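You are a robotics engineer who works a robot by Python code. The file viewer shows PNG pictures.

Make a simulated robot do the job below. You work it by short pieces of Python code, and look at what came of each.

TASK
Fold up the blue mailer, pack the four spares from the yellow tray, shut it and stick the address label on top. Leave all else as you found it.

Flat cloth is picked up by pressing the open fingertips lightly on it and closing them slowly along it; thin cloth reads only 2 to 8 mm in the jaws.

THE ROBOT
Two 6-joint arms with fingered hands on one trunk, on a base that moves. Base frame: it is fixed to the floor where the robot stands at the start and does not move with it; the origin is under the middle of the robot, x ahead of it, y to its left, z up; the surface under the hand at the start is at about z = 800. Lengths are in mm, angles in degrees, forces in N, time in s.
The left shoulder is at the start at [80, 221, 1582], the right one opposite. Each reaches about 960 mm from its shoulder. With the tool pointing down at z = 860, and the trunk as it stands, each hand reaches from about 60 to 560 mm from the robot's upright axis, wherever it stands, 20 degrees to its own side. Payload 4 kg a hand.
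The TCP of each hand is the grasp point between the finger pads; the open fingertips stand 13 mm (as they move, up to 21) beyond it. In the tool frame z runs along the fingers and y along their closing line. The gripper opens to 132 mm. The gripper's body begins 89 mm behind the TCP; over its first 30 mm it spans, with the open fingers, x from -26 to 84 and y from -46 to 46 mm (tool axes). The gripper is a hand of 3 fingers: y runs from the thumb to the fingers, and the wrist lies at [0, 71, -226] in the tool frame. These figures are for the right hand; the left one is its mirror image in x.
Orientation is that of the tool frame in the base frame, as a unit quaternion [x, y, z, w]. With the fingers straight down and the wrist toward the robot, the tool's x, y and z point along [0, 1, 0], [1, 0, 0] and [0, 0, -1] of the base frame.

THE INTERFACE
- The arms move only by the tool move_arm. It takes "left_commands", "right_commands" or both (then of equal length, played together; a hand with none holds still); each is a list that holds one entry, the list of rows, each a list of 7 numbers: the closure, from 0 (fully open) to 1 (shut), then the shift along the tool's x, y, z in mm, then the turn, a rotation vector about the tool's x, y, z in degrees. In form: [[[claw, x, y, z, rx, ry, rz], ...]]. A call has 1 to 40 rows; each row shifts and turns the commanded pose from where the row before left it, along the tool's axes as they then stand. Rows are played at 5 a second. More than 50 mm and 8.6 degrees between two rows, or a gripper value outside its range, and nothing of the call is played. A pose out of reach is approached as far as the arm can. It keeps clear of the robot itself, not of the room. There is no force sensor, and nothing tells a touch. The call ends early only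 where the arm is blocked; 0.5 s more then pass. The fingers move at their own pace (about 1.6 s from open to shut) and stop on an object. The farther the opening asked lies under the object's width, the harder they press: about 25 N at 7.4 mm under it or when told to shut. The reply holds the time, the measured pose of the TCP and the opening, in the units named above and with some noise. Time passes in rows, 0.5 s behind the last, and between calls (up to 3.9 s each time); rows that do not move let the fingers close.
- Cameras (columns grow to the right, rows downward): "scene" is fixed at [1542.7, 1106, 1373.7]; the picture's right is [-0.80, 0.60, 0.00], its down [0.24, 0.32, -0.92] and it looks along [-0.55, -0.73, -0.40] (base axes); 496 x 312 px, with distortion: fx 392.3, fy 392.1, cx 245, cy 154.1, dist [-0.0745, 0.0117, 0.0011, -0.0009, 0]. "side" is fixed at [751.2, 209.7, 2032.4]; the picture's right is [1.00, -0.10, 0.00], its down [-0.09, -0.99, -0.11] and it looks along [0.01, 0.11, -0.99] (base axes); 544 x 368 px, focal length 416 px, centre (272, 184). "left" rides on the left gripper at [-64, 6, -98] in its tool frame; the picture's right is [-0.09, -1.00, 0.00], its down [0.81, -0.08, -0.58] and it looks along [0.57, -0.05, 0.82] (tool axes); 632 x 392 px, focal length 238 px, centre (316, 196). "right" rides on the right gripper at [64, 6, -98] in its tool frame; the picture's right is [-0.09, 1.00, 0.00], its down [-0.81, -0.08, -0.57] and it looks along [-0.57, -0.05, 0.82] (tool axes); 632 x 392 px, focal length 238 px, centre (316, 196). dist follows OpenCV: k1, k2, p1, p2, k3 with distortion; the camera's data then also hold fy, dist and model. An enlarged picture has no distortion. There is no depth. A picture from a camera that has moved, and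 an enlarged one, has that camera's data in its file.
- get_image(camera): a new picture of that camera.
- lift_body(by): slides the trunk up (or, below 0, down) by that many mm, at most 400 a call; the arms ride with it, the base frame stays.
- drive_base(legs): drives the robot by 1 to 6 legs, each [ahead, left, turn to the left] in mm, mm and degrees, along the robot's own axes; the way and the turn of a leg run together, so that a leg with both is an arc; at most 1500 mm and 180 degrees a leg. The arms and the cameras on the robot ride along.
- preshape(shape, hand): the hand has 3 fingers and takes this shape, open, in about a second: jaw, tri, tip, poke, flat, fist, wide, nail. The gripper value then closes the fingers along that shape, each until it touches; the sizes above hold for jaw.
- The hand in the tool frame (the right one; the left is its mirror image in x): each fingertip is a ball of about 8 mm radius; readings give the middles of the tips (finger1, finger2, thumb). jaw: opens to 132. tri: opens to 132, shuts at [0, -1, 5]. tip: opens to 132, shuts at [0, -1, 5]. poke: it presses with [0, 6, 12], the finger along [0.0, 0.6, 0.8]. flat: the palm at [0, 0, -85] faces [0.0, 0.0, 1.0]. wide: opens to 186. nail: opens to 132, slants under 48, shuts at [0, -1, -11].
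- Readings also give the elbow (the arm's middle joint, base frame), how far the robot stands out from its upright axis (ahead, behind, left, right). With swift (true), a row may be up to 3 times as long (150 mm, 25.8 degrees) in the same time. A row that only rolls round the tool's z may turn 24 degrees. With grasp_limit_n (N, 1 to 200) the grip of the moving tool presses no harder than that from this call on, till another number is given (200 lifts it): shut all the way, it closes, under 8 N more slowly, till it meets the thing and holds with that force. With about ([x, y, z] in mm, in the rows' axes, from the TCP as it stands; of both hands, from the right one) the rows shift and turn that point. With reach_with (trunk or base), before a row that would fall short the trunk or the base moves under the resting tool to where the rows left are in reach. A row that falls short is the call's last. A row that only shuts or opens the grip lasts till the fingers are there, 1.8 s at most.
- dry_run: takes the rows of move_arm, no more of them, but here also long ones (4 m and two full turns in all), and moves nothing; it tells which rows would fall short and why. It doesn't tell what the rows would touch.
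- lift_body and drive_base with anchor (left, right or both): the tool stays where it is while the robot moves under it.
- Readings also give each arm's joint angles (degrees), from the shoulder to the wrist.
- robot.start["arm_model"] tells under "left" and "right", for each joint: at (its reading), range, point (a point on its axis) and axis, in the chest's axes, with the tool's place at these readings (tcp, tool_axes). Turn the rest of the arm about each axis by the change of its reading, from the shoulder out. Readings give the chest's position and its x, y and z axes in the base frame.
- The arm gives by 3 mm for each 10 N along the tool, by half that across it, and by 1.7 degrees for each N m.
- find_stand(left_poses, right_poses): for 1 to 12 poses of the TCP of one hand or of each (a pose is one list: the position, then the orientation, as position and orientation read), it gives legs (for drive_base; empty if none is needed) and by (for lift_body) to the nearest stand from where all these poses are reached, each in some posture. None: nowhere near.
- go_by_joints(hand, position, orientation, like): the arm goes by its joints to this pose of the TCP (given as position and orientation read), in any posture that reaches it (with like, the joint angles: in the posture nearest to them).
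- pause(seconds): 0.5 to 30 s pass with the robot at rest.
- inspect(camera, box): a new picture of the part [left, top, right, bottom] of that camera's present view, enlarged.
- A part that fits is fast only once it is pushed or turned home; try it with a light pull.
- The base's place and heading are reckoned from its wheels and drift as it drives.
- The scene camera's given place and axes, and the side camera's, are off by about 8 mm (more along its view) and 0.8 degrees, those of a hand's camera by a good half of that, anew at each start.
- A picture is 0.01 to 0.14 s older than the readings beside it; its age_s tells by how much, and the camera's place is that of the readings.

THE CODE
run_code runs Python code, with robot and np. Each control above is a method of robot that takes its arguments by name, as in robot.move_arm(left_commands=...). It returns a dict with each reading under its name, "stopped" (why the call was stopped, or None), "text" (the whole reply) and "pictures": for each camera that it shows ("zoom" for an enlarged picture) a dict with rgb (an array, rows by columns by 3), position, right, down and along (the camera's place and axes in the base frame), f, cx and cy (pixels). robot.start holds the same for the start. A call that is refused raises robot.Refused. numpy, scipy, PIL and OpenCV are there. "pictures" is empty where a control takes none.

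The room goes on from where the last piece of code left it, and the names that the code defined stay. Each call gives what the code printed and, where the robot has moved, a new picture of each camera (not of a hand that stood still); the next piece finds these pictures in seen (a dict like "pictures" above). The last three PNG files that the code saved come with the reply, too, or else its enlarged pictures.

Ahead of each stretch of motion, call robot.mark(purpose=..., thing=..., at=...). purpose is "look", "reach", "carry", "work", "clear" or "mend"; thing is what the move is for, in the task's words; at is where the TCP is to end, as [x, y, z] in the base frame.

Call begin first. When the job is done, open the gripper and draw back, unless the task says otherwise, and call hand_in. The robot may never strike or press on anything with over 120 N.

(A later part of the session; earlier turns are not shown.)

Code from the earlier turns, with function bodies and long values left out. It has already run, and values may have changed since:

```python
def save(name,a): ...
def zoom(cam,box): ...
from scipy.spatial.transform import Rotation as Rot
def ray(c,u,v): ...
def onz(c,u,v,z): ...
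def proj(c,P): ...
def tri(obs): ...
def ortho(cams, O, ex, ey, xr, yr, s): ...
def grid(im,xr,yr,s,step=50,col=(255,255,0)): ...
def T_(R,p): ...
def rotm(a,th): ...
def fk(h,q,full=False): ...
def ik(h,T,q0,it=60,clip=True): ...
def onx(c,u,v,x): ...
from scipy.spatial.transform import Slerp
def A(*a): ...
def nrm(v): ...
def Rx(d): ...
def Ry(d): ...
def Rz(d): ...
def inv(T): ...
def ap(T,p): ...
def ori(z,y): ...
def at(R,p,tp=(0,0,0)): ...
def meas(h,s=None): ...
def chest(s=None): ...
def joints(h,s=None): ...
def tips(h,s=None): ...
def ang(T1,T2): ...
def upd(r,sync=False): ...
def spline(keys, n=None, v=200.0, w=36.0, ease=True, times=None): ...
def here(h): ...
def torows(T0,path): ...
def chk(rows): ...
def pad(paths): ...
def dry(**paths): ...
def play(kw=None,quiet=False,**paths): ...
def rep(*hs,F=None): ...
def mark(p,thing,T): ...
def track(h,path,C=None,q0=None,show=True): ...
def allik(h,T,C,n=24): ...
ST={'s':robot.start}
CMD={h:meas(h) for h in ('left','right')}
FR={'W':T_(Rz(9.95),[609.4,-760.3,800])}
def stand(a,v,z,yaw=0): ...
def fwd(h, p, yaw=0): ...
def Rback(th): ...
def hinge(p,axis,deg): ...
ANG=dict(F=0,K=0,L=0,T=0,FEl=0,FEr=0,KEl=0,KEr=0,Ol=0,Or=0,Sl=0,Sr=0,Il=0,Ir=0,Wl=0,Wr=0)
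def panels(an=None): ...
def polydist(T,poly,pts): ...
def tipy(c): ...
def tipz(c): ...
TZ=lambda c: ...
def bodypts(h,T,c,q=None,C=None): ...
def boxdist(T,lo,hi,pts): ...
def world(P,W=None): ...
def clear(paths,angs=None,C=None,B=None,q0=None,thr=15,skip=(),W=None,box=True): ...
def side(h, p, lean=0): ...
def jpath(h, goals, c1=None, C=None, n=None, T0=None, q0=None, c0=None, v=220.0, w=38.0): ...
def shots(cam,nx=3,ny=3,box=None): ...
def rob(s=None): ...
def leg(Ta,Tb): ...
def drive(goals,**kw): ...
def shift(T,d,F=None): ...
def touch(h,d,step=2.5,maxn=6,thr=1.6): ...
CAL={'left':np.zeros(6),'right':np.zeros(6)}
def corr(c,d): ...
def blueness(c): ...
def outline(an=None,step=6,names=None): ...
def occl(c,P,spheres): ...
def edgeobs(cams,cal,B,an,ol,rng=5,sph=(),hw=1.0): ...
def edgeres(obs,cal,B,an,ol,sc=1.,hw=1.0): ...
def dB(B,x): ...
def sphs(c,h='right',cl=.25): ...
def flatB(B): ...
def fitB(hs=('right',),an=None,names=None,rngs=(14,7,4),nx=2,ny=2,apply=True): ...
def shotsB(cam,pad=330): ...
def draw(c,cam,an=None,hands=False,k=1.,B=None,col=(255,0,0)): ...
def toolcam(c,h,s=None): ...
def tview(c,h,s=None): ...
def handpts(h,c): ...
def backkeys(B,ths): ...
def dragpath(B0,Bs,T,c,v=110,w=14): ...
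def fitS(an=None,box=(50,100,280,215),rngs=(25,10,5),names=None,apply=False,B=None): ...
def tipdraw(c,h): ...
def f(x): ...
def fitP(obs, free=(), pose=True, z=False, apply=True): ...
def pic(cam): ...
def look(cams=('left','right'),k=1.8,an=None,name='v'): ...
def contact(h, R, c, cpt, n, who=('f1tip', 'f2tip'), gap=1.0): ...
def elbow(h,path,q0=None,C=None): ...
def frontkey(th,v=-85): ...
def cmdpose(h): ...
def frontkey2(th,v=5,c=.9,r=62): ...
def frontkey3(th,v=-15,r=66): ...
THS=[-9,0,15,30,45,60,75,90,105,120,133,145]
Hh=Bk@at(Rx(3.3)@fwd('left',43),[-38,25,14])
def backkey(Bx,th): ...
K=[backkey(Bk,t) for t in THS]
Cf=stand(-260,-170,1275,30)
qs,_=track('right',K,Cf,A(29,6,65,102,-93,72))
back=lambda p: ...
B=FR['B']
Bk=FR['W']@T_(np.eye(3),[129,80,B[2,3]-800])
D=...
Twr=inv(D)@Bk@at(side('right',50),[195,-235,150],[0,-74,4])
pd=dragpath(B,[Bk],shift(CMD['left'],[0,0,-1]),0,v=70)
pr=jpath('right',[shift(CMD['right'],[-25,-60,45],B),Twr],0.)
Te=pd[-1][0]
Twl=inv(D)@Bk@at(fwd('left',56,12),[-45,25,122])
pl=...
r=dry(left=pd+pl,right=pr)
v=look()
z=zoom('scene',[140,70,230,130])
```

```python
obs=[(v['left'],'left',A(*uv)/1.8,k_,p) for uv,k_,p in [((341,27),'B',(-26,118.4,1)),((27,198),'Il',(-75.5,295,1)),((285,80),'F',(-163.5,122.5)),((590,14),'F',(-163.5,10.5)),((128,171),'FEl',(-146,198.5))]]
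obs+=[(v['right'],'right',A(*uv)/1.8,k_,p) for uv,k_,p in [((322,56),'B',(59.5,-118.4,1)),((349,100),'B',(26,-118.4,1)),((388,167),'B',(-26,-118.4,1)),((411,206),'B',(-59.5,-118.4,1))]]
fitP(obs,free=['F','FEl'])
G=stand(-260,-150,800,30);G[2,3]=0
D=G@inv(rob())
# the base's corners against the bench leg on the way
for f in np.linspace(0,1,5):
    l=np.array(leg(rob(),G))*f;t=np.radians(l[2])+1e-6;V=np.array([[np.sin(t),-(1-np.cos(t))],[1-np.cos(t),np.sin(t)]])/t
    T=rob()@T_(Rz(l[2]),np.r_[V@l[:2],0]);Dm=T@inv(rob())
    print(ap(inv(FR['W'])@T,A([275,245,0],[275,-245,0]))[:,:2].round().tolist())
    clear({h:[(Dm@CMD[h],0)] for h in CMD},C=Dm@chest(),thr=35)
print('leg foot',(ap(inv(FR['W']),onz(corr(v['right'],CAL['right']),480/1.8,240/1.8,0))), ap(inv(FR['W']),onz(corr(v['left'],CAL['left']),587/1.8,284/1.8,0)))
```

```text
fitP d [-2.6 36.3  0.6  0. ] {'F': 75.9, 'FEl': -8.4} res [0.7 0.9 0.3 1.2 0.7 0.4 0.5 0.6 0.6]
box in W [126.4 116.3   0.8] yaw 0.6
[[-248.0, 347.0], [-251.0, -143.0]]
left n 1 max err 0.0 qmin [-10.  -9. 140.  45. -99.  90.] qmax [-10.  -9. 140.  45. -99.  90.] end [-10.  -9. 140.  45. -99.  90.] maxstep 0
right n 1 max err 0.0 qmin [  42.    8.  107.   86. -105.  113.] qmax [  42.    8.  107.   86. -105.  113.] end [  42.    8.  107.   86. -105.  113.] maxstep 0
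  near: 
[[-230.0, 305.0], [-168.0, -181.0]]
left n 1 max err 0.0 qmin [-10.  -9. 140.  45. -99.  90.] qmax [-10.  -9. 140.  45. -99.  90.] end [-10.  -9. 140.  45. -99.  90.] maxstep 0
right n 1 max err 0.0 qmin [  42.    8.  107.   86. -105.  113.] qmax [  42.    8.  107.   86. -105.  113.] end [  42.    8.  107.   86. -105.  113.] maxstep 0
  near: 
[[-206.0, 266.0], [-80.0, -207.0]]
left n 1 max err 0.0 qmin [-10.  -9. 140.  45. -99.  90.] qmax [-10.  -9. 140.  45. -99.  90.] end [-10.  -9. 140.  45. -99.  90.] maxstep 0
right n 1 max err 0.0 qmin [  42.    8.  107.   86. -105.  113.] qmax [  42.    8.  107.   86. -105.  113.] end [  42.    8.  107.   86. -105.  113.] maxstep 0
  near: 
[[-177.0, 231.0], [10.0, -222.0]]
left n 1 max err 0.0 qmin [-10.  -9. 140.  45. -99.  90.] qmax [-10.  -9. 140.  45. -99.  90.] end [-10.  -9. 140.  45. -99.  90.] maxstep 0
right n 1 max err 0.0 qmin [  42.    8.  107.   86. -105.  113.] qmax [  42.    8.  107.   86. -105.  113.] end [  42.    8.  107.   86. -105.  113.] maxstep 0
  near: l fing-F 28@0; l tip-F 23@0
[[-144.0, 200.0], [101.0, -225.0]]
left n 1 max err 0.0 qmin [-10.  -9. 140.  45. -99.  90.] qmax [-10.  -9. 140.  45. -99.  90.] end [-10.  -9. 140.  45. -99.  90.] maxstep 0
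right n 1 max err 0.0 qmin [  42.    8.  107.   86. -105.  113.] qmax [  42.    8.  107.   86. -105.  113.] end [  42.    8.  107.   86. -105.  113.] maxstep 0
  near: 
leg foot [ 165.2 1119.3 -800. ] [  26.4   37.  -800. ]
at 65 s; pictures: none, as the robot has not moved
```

```python
mark('reach','blue mailer back wall',D@CMD['right'])
upd(drive([G]),True)
for h in CMD: CMD[h]=cmdpose(h)
cams=fitB(('left','right'),names=['B','K','L','KEr','KEl','Wr','Wl','Or','Ir','Ol','Il','T'],rngs=(16,8,4));B=FR['B']
v=look();rep()
```

```text
legs [[192.9, -316.0, 30.2]]
robot in W [-265.4 -168.6] [381.8, -964.3, 40.5]
fitB {'left': 99, 'right': 175} [0.32, 1.36, 0.85] res 0.82
box in W [126.7 117.7   0.8] yaw 1.4
left tcp [-43.1  -6.2 121.4] err [-0.4 -1.  -0.3] ang 0.2 gap 131.5 q [-11.  -9. 140.  44. -99.  90.] 
   tips [[-44.7, 69.7, 124.2], [-64.8, 63.7, 110.6], [-27.0, -80.2, 118.0]]
right tcp [ 188.5 -327.5  104.9] err [-0.3  0.7 -1.1] ang 0.2 gap 131.8 q [  43.    8.  107.   86. -106.  113.] 
   tips [[199.4, -381.5, 52.8], [175.5, -380.5, 53.4], [190.2, -267.6, 150.4]]
t 67.9 chest z 1291.8
at 68 s; pictures: scene, right, left, side, v_left.png, v_right.png
```

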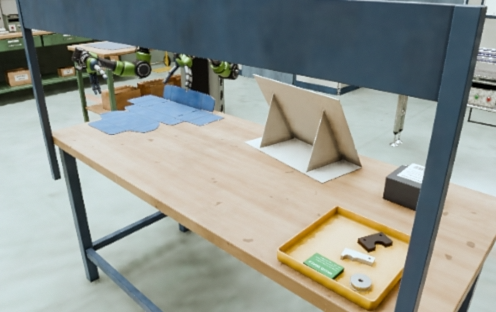

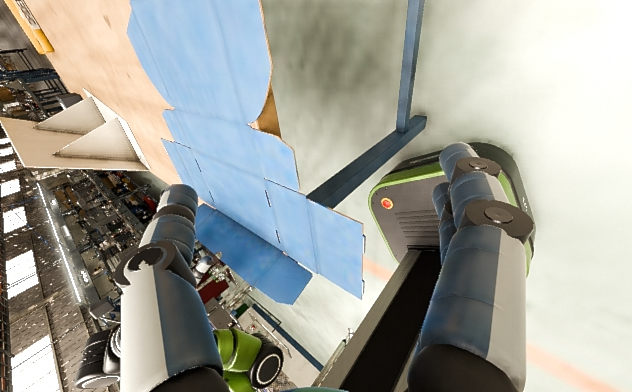

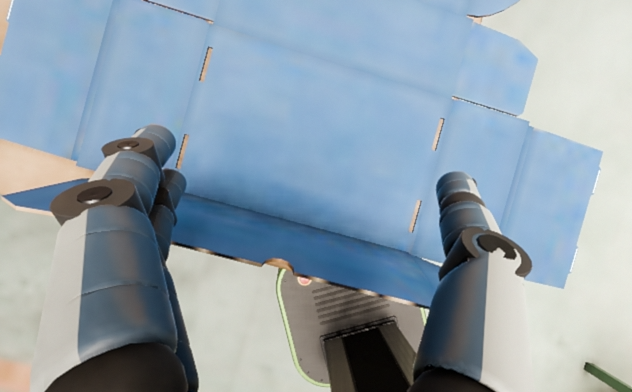

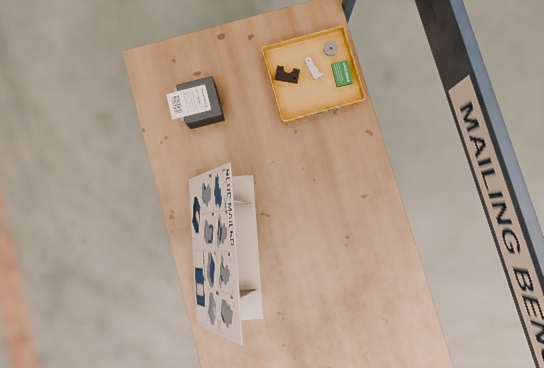

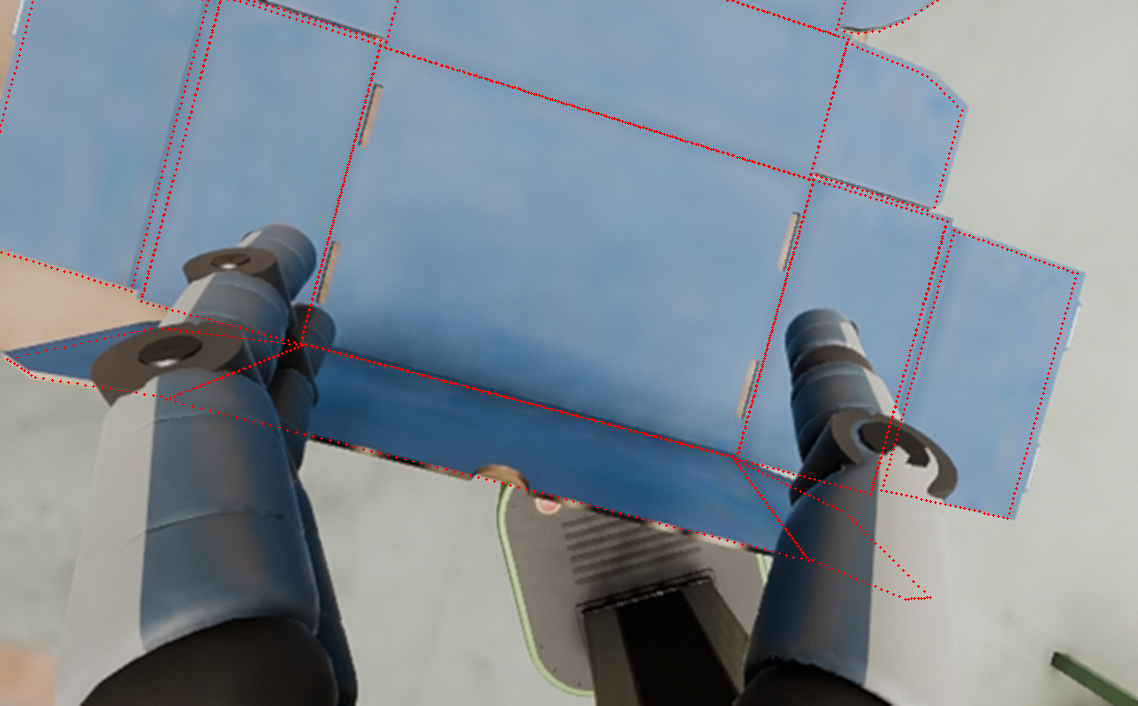

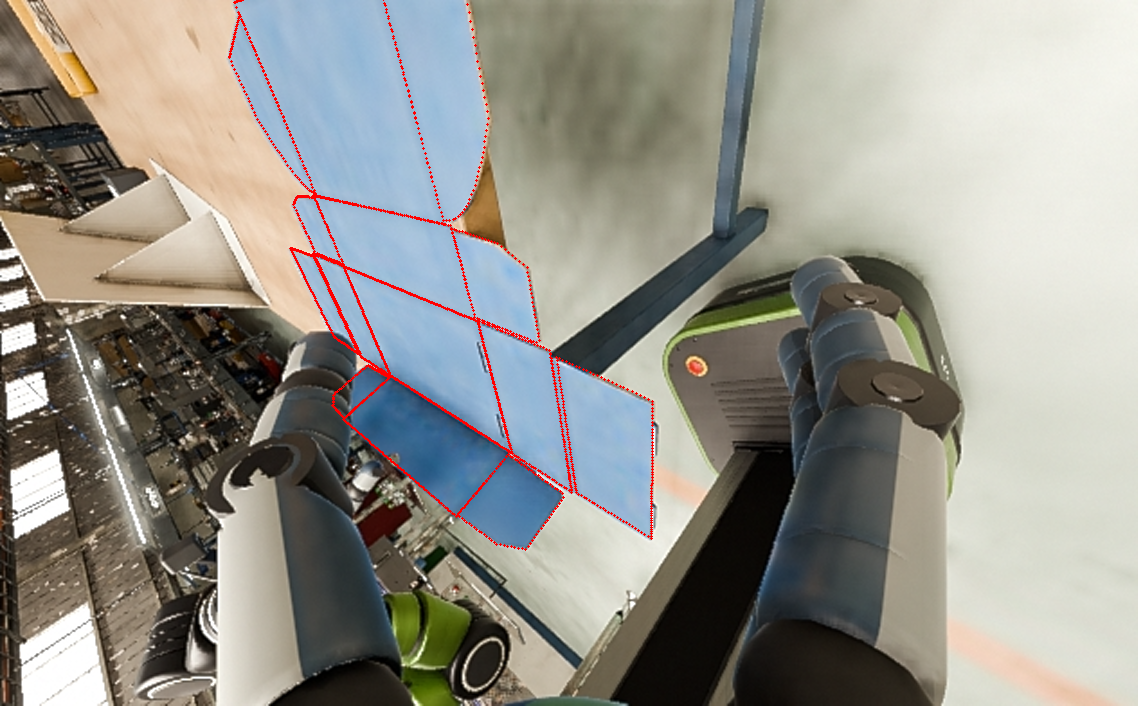

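```python
print('table edge in box frame',[ap(inv(B),onz(corr(v['right'],CAL['right']),x/1.8,y/1.8,800)).round() for x,y in ((466,215),(480,178))])
def holdpose(h,p,u,v_,depth,Bx=None,yaw=0):
    s=1 if h=='left' else -1;Bx=FR['B'] if Bx is None else Bx
    roll=np.degrees(np.arcsin((12*abs(np.cos(np.radians(p)))-.7)/149))
    R=Rz(yaw)@Rx(s*roll)@fwd(h,p);x=s*12*np.sign(np.cos(np.radians(p))+1e-9)
    mid=(A(x,74,5)+A(0,-75,4))/2
    return Bx@at(R,[u,v_,8.6-depth],mid)
def backkey(Bx,th):
    f=lambda xs,ys:np.interp(th,xs,ys)
    p=f([0,60,110,145],[24,28,42,55]);c=f([50,95],[0,.85]);lean=f([30,60,80,95,120,145],[0,-12,-16,-10,6,12]);yaw=f([20,70,100,145],[0,8,8,0])
    r=f([15,45,95],[108,98,64]);v=f([8,35,90,130],[-140,-106,-95,-78])
    R=Rz(yaw)@side('right',p,lean);t=np.radians(th);n=A(-np.sin(t),0,np.cos(t))
    P,N=handpts('right',c);tp=P[['tip' in k for k in N]];d=(tp[:,:3]@R.T)@n+tp[:,3]
    w=f([70,110],[0,1]);m=R@((1-w)*tp[2,:3]+w*tp[:,:3].mean(0))
    return (Bx@T_(R,A(82+r*np.cos(t),v,r*np.sin(t))-n*(1+d.max())-(m-n*(m@n))),c)
THS=[-9,0,8,18,30,45,60,75,90,105,120,133,143]
K=[backkey(B,t) for t in THS]
pre=shift(K[0][0],[0,-62,2],B)
pr=jpath('right',[shift(pre,[0,-22,60],B),pre,K[0][0]],0.,v=150)
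pl=spline([here('left'),(holdpose('left',69,-30,-10,-45),0),(holdpose('left',70,-34,-10,-5),0)],v=120)+spline([(holdpose('left',70,-34,-10,-5),0),(holdpose('left',70,-34,-10,8),0)],n=3)
pl2=spline([(holdpose('left',p,-34-8*np.radians(70-p),-10,8),0) for p in (70,61,52,43)],w=22)
qe=clear(dict(left=pl,right=pr),thr=14);elbow('left',pl+pl2);elbow('right',pr+K)
clear(dict(left=pl2[-1:],right=K),[dict(K=max(0,t),F=50,L=-max(0,t-130)*1.4) for t in THS],q0=qe,thr=10)
dry(left=pl+pl2,right=pr+K);
```

```text
table edge in box frame [array([ 174., -143.,   -1.]), array([ 201., -167.,   -1.])]
left n 12 max err 0.0 qmin [ -11.   -7.  118.   44. -109.   80.] qmax [ -10.   -1.  137.   46. -101.   89.] end [ -11.   -4.  118.   44. -104.   80.] maxstep 5
right n 12 max err 0.0 qmin [  26.    8.   47.   88. -105.   61.] qmax [ 42.  14. 105. 105. -95. 111.] end [ 26.  14.  47. 105. -95.  61.] maxstep 9
  near: l fing-B -3@9; l tip-B -9@9; l fing-table -2@9; l tip-table -7@9; r fing-Wr 14@11; r tip-table 9@11
  left elbow min |y| when behind: None
  right elbow min |y| when behind: None
left n 13 max err 0.0 qmin [ -6. -20. 123.  53. -82.  50.] qmax [ -6. -20. 123.  53. -82.  50.] end [ -6. -20. 123.  53. -82.  50.] maxstep 0
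right n 13 max err 0.0 qmin [ -7. -12.  47.  60. -95.  61.] qmax [ 26.  14. 123. 106. -62. 112.] end [ -7. -12. 123.  60. -62. 112.] maxstep 11
  near: l fing-B -5@0; l tip-B -9@0; l body-F -3@0; l fing-F 7@0; l cam-L 4@12; l fing-table -3@0; l tip-table -7@0; r fing-K 0@10; r tip-K -0@9; r fing-KEr 0@8; r tip-KEr 0@7; r fing-L -2@6; r tip-L -0@5; r fing-Or 7@7; r tip-Or 6@7; r fing-Wr -7@4; r tip-Wr -0@2; r tip-table 9@1
DRY: every row is in reach
left fingertips at the last pose, as now bent (base frame): [[681.0, -557.0, 818.0], [665.0, -560.0, 800.0], [702.0, -704.0, 802.0]]
right fingertips at the last pose, as now bent (base frame): [[809.0, -732.0, 820.0], [786.0, -737.0, 815.0], [755.0, -620.0, 904.0]]
at 68 s; pictures: scene, side
```

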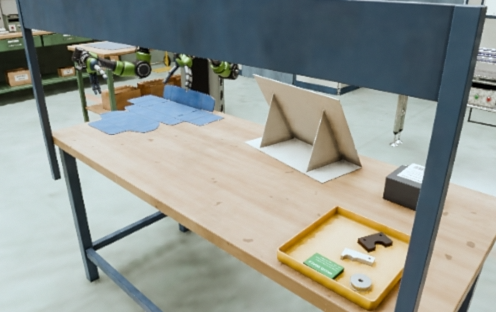

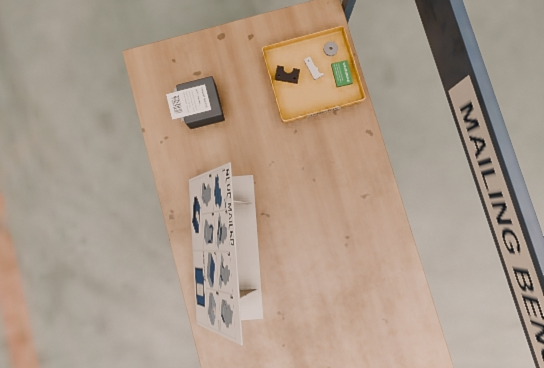

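```python
pr=jpath('right',[shift(pre,[0,-22,60],B),pre],0.,n=len(pl+pl2)-2)
mark('reach','blue mailer back wall',pre)
play(left=pl+pl2,right=pr)
v=look(an=dict(F=50))
```

```text
left tcp [-36.8 -11.4  17.2] err [ 0.2 -1.5  9.1] ang 0.7 gap 131.2 q [ -7. -20. 124.  52. -81.  52.] 
   tips [[-25.7, 63.1, 26.5], [-41.6, 64.6, 9.1], [-33.5, -87.8, 10.6]]
right tcp [ 187.3 -238.   -89. ] err [ 0.1 -1.8  0.9] ang 0.2 gap 131.8 q [  35.   14.   47.  101. -103.   63.] 
   tips [[199.5, -263.8, -159.3], [175.5, -263.6, -158.5], [187.8, -203.9, -22.0]]
t 73.1 chest z 1291.3
at 73 s; pictures: scene, right, left, side, v_left.png, v_right.png
```

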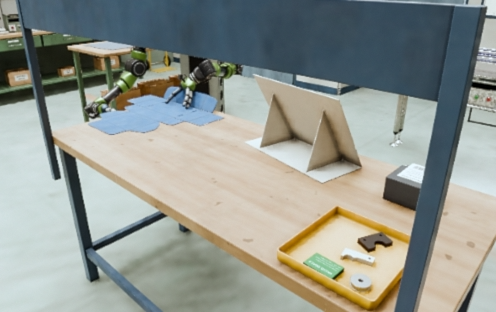

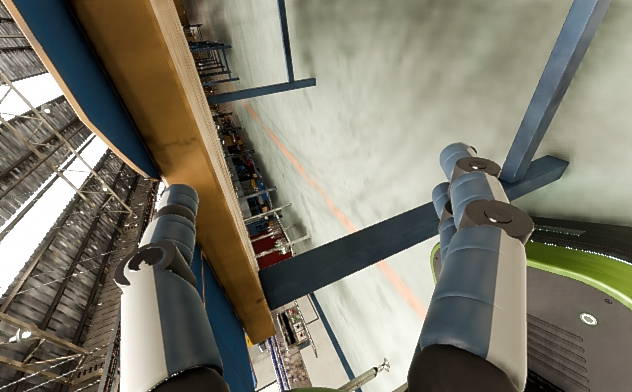

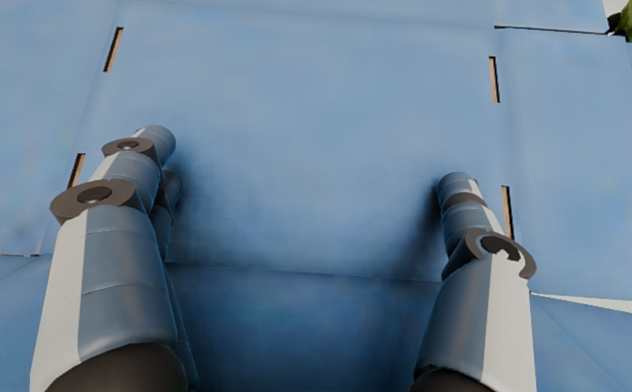

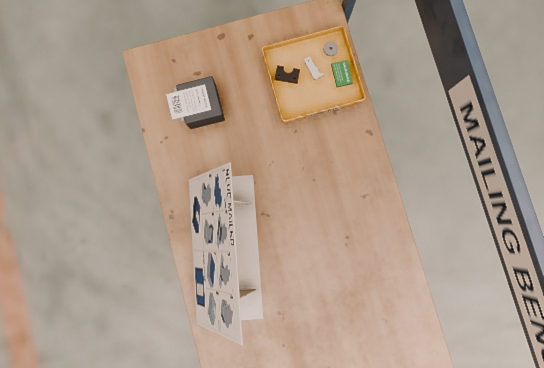

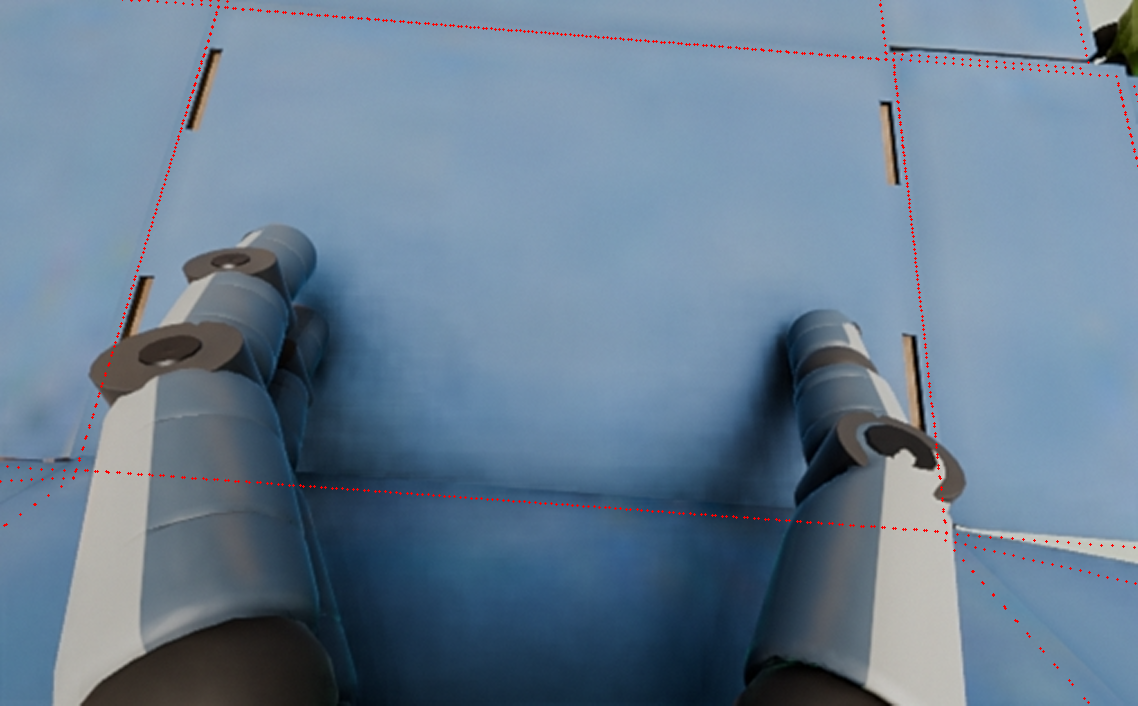

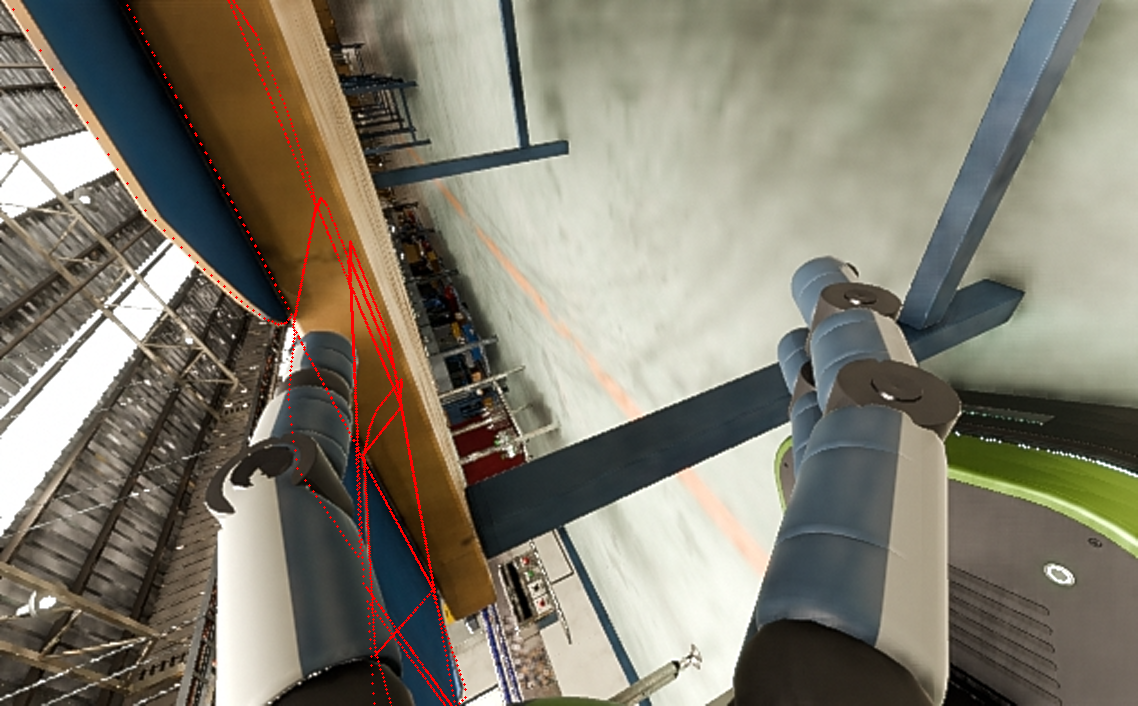

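```python
def slots(c,cam,picks,k=1.8): return [(c,cam,A(*uv)/k,'B',(p[0],p[1],1)) for uv,p in picks]
SL=118.4
fitP(slots(v['left'],'left',[((216,49),(59.5,SL)),((193,128),(26,SL)),((146,277),(-26,SL)),((885,102),(59.5,-SL)),((894,184),(26,-SL)),((909,335),(-26,-SL))]))
B=FR['B'];ANG['F']=50
for h in CMD: CMD[h]=cmdpose(h)
K=[backkey(B,t) for t in THS];K[0]=(shift(K[0][0],[0,5,0],B),0);K[1]=(shift(K[1][0],[0,5,0],B),0);K[2]=(shift(K[2][0],[0,5,0],B),0)
mark('work','blue mailer back wall',K[9][0])
play(right=spline([here('right')]+K[:10],v=85,w=25))
v=look(an=dict(K=105))
z=zoom('scene',[110,55,230,135]);save('o2.png',draw(z,'scene',dict(K=105),k=2))
```

```text
fitP d [ 2.6  0.5 -0.1  0. ] {} res [0.8 1.1 1.2 0.6 1.  0.9]
box in W [129.3 118.2   0.8] yaw 1.3
right tcp [ 90.1 -91.4  73.2] err [ 1.9 -1.3  0.2] ang 0.3 gap 17.9 q [  9.  -2. 107.  86. -78. 109.] 
   tips [[102.3, -94.8, 65.0], [77.9, -99.3, 63.4], [89.1, -88.6, 78.4]]
t 78.0 chest z 1291.4
at 78 s; pictures: scene, right, side, v_left.png, v_right.png, o2.png
```

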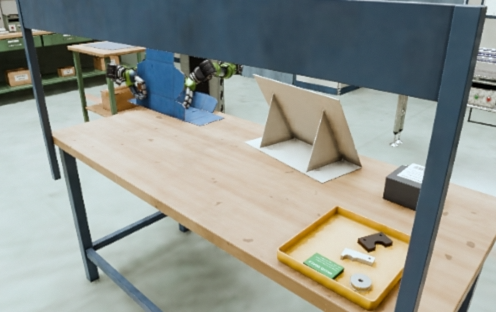

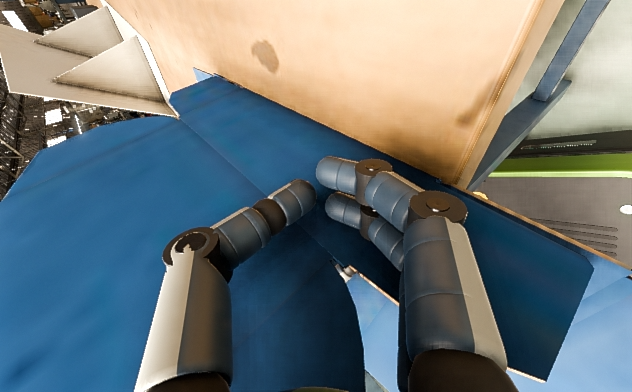

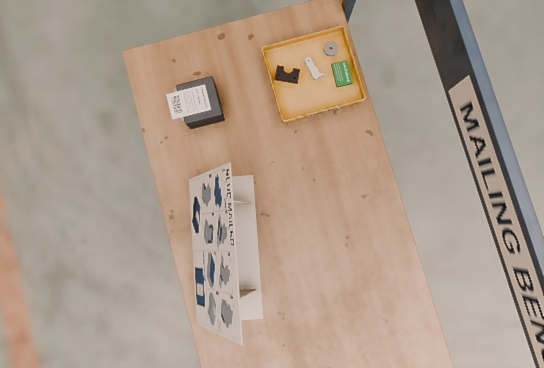

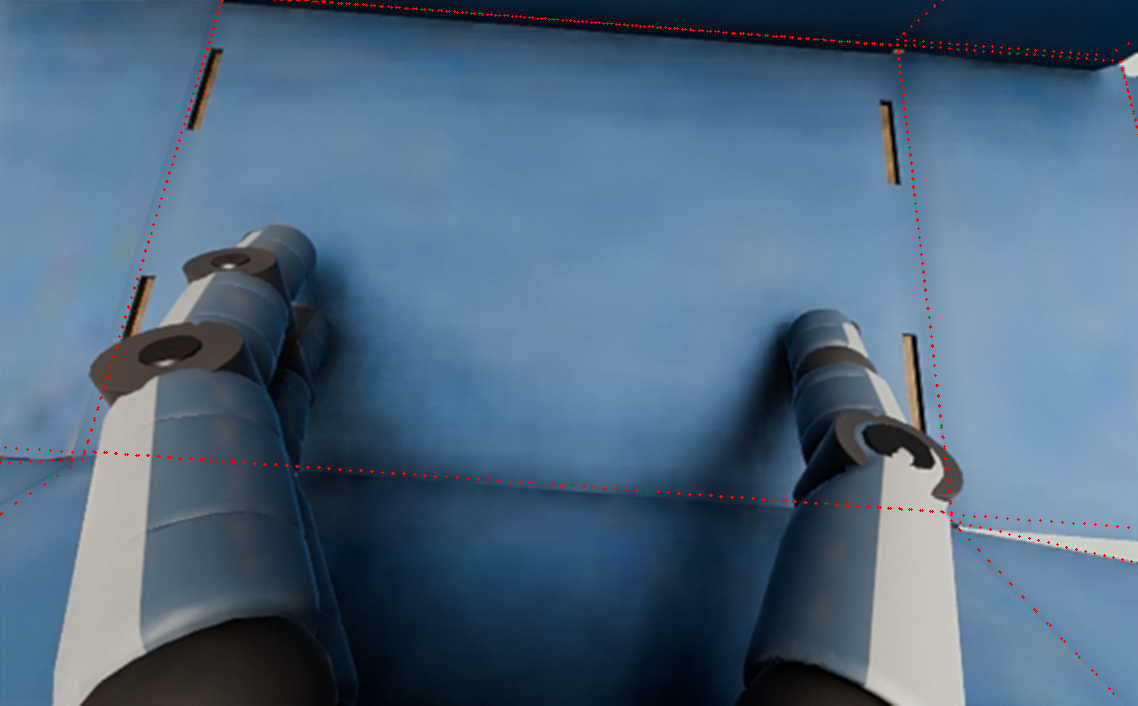

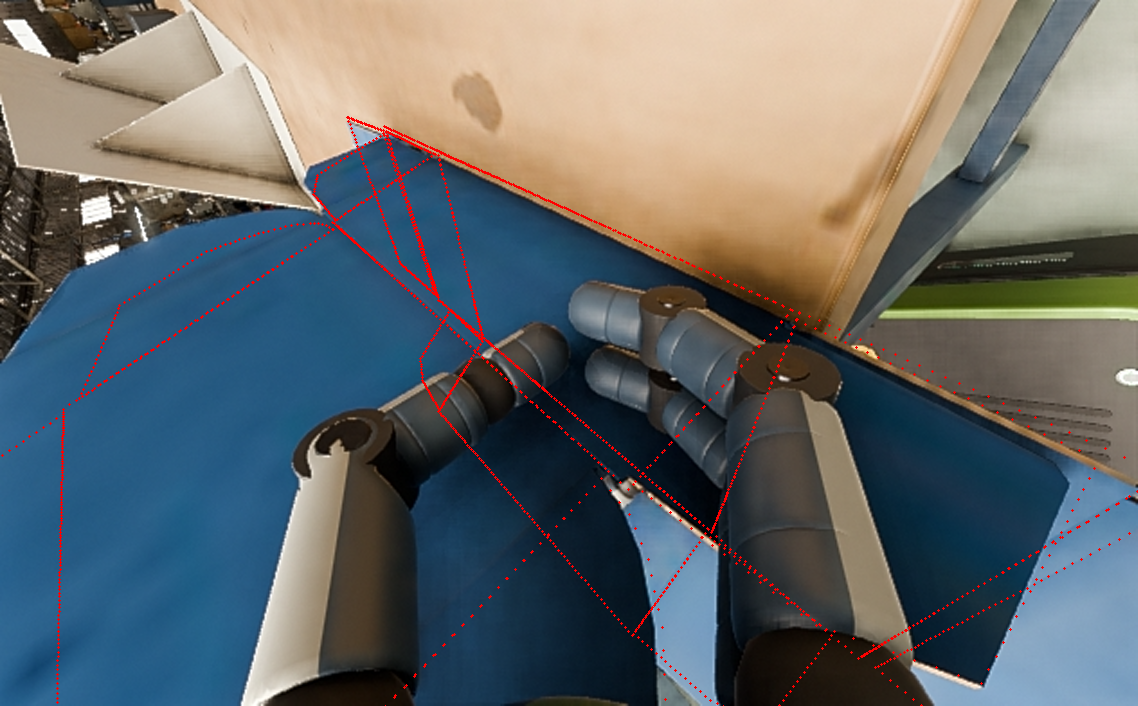

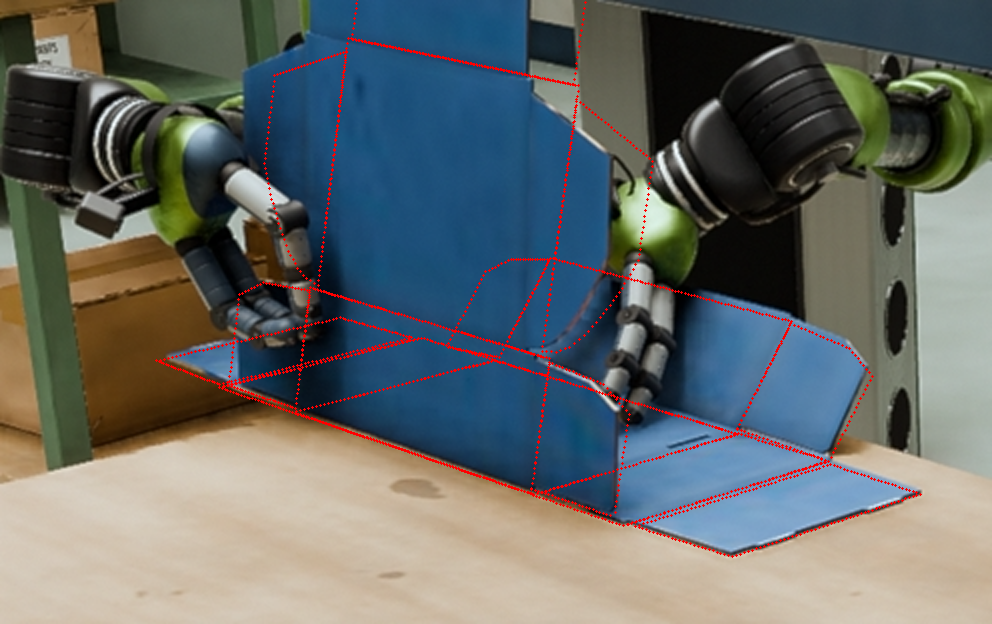

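```python
mark('work','blue mailer back wall',K[-1][0])
play(right=spline([here('right')]+K[10:],v=60,w=25))
va=look(an=dict(K=142,L=-18),name='a');rep('left')
z=zoom('scene',[120,55,240,135]);save('o2.png',draw(z,'scene',dict(K=142,L=-18),k=2))
```

```text
right tcp [ 46.4 -76.9  67.6] err [ 3.2 -1.1  3.8] ang 0.8 gap 19.1 q [ -5. -12. 124.  61. -63. 111.] 
   tips [[61.7, -88.3, 56.0], [37.5, -87.7, 51.2], [44.6, -59.7, 75.5]]
t 80.0 chest z 1291.4
left tcp [-41.3 -10.9  17.5] err [-1.5 -0.2  9.7] ang 0.6 gap 131.5 q [ -6. -20. 124.  52. -82.  51.] 
   tips [[-30.1, 63.6, 27.2], [-45.7, 65.0, 9.6], [-37.7, -85.0, 10.2]]
t 80.0 chest z 1291.4
at 80 s; pictures: scene, right, side, a_left.png, a_right.png, o2.png
```

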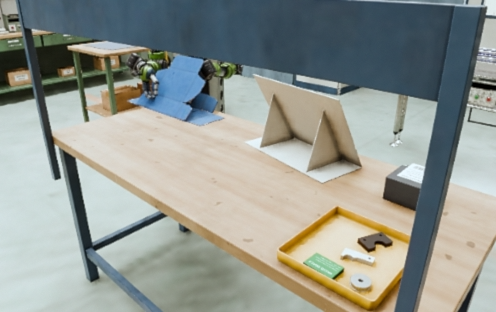

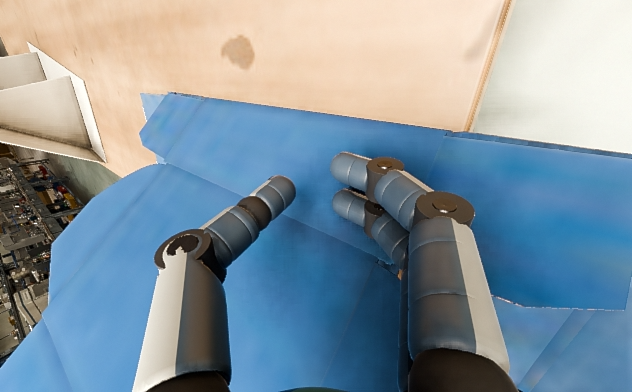

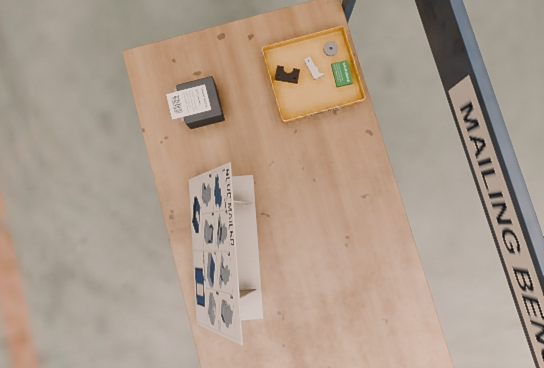

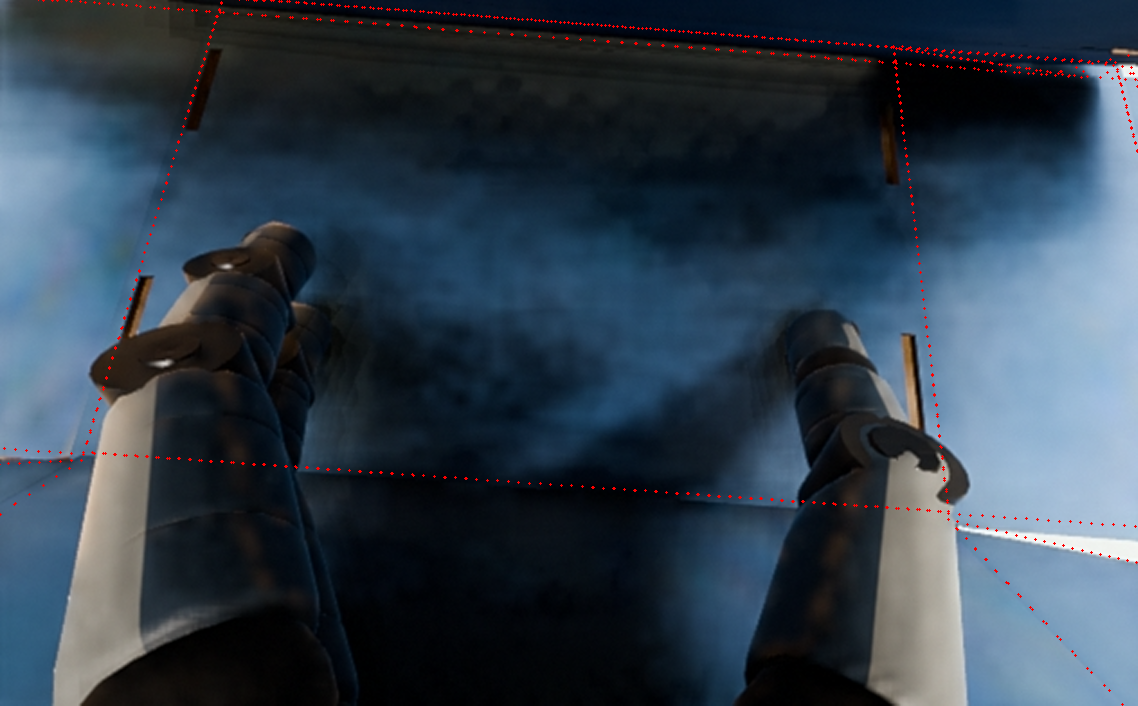

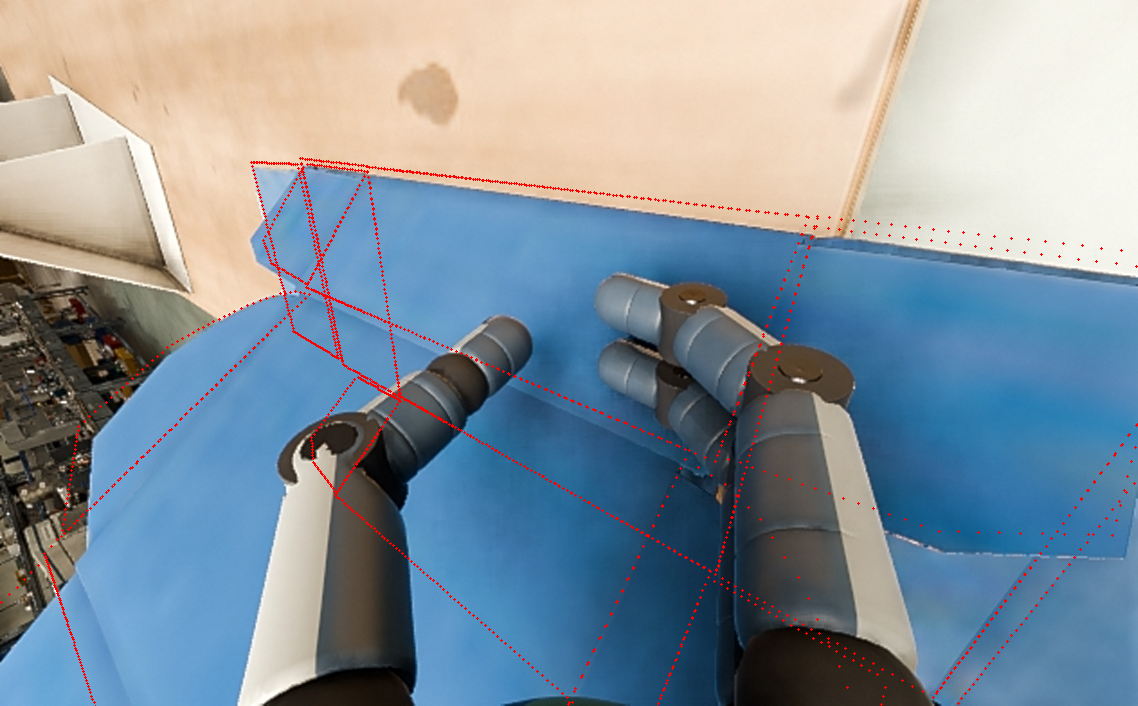

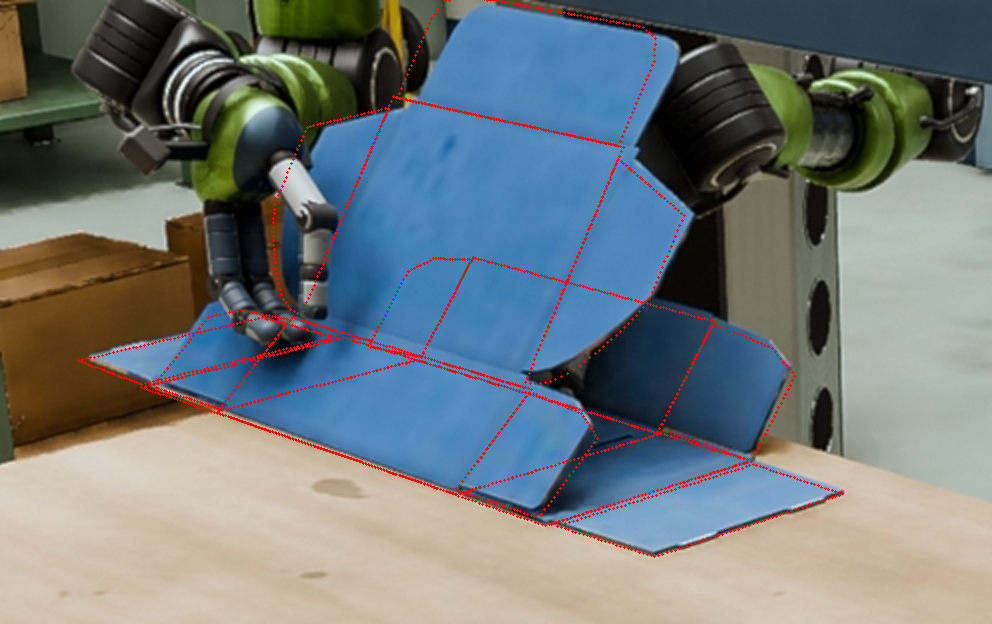

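```python
upd(robot.pause(seconds=6));rep('right')
def backrel(th):
    R=Rz(8)@side('right',np.interp(th,[60,105],[32,40]),np.interp(th,[55,95,120],[-36,-10,6]));t=np.radians(th)
    return (B@contact('right',R,.85,(82+62*np.cos(t),-95,62*np.sin(t)),(-np.sin(t),0,np.cos(t)),who=('f1tip','f2tip','thtip')),.85)
ks=[K[-2],K[-3]]+[backrel(t) for t in (105,90,75,60)]
clear(dict(right=ks),[dict(K=t,L=-12) for t in (133,120,105,90,75,60)],thr=8)
mark('clear','blue mailer back wall',ks[-1][0])
play(right=spline([here('right')]+ks,v=60,w=22))
v=look(('right',),an=dict(K=62,L=-12))
z=zoom('scene',[90,55,230,145]);save('o2.png',draw(z,'scene',dict(K=62,L=-12),k=2))
```

```text
right tcp [ 45.3 -76.7  69.4] err [ 2.1 -0.9  5.6] ang 0.8 gap 18.8 q [ -6. -12. 124.  61. -63. 111.] 
   tips [[60.6, -88.1, 57.8], [36.6, -88.0, 52.0], [43.5, -59.5, 77.3]]
t 86.0 chest z 1291.4
right n 6 max err 0.0 qmin [ -2. -10.  83.  68. -79. 106.] qmax [ 13.   9. 120.  96. -66. 124.] end [ 13.   9.  83.  96. -78. 124.] maxstep 10
  near: r fing-K 0@1; r tip-K -0@3; r fing-KEr 1@5; r fing-L 3@5; r body-Wr -9@5; r fing-Wr 4@5; r wrist-Wr 3@5
right tcp [135.3 -95.7  49.3] err [ 0.2 -0.6 -0.2] ang 0.1 gap 19.9 q [ 14.   8.  84.  96. -78. 124.] 
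   tips [[136.8, -100.7, 27.6], [116.8, -103.5, 39.8], [141.0, -81.9, 61.1]]
t 89.8 chest z 1291.4
at 90 s; pictures: scene, right, side, v_right.png, o2.png
```

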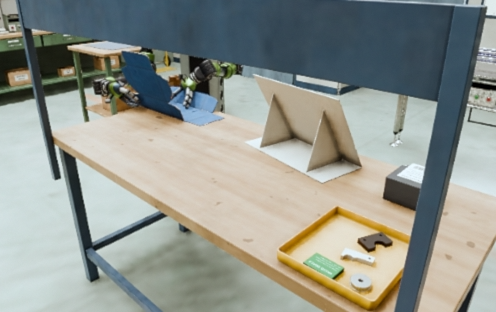

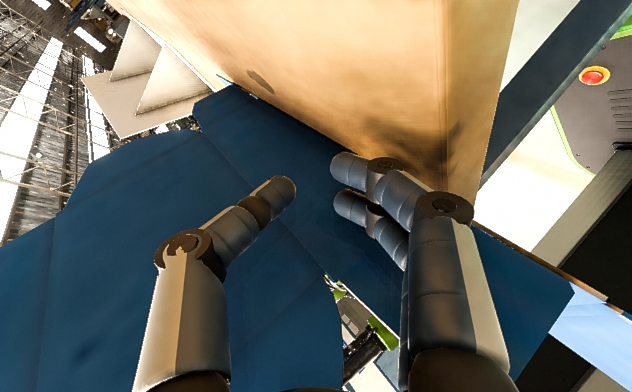

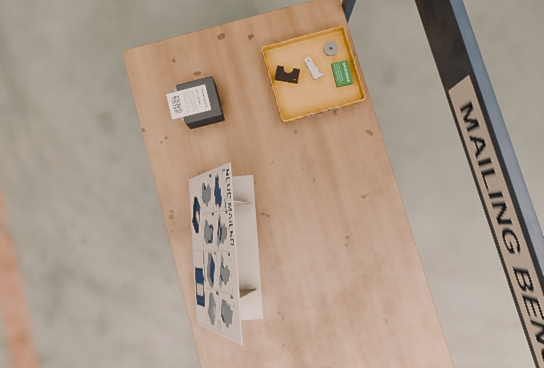

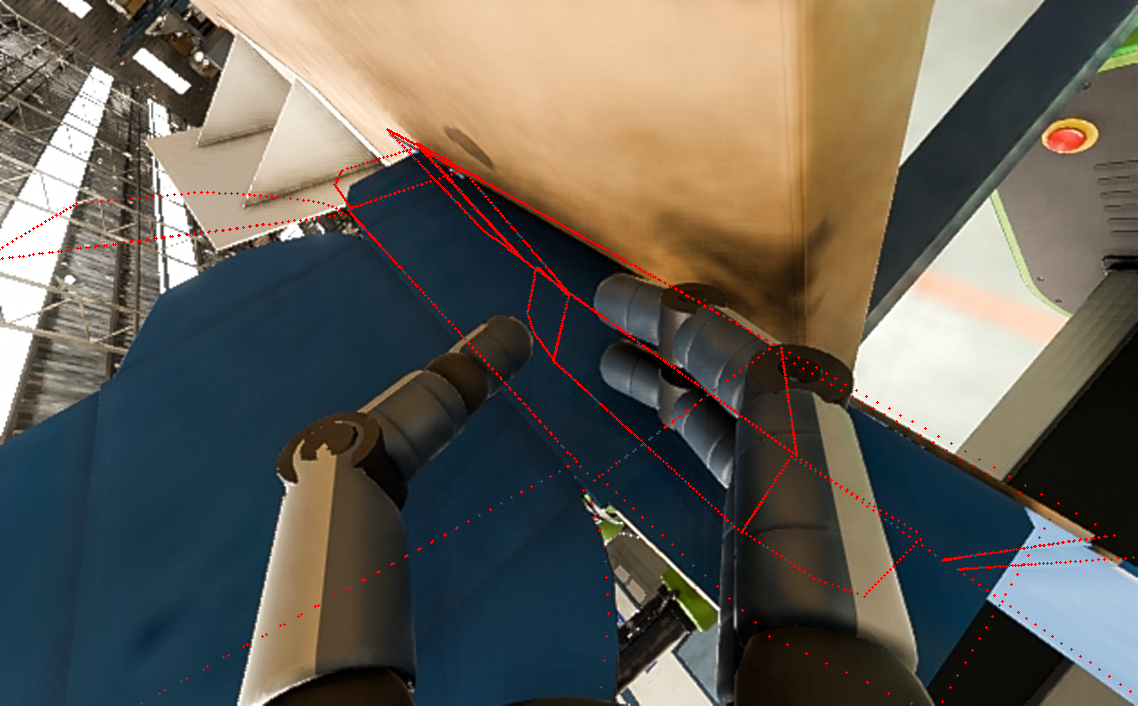

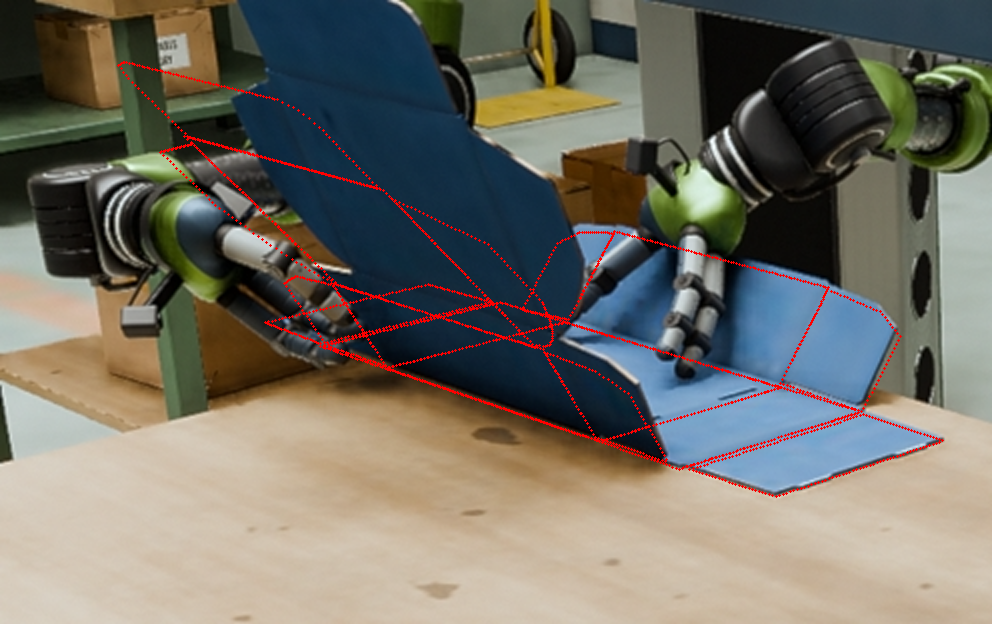

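```python
obs=[(z,'scene',A(474,129)/2,'L',(324,114)),(z,'scene',A(268,83)/2,'L',(324,-114)),(z,'scene',A(232,98)/2,'Wr',(291,-187.5)),(z,'scene',A(552,180)/2,'Wl',(291,187.5)),(z,'scene',A(563,340)/2,'K',(164,122)),(z,'scene',A(639,384)/2,'KEl',(146,198.5)),(z,'scene',A(667,460)/2,'KEl',(86,197)),
(v['right'],'right',A(585,494)/1.8,'K',(164,-116)),(v['right'],'right',A(359,235)/1.8,'K',(164,120)),(v['right'],'right',A(1030,511)/1.8,'KEr',(87,-198)),(v['right'],'right',A(103,383)/1.8,'L',(320,114))]
ANG.update(K=72,L=0);fitP(obs,free=['K','L','KEl','KEr','Wl','Wr'],pose=False)
save('o2.png',draw(z,'scene',k=2));clear(dict(right=[(meas('right'),.85)]),thr=25);
```

```text
fitP d [0. 0. 0. 0.] {'K': 73.3, 'L': -2.8, 'KEl': -1.1, 'KEr': 1.6, 'Wl': -1.3, 'Wr': 3.9} res [8.6 8.9 2.  2.5 3.2 1.2 1.2 1.4 2.1 2.4 2.7]
box in W [129.3 118.2   0.8] yaw 1.3
right n 1 max err 0.0 qmin [ 13.   9.  83.  96. -78. 124.] qmax [ 13.   9.  83.  96. -78. 124.] end [ 13.   9.  83.  96. -78. 124.] maxstep 0
  near: r fing-K 12@0; r tip-K 12@0; r fing-KEr 13@0; r tip-KEr 19@0; r fing-table 15@0; r tip-table 21@0
at 90 s; pictures: o2.png
```

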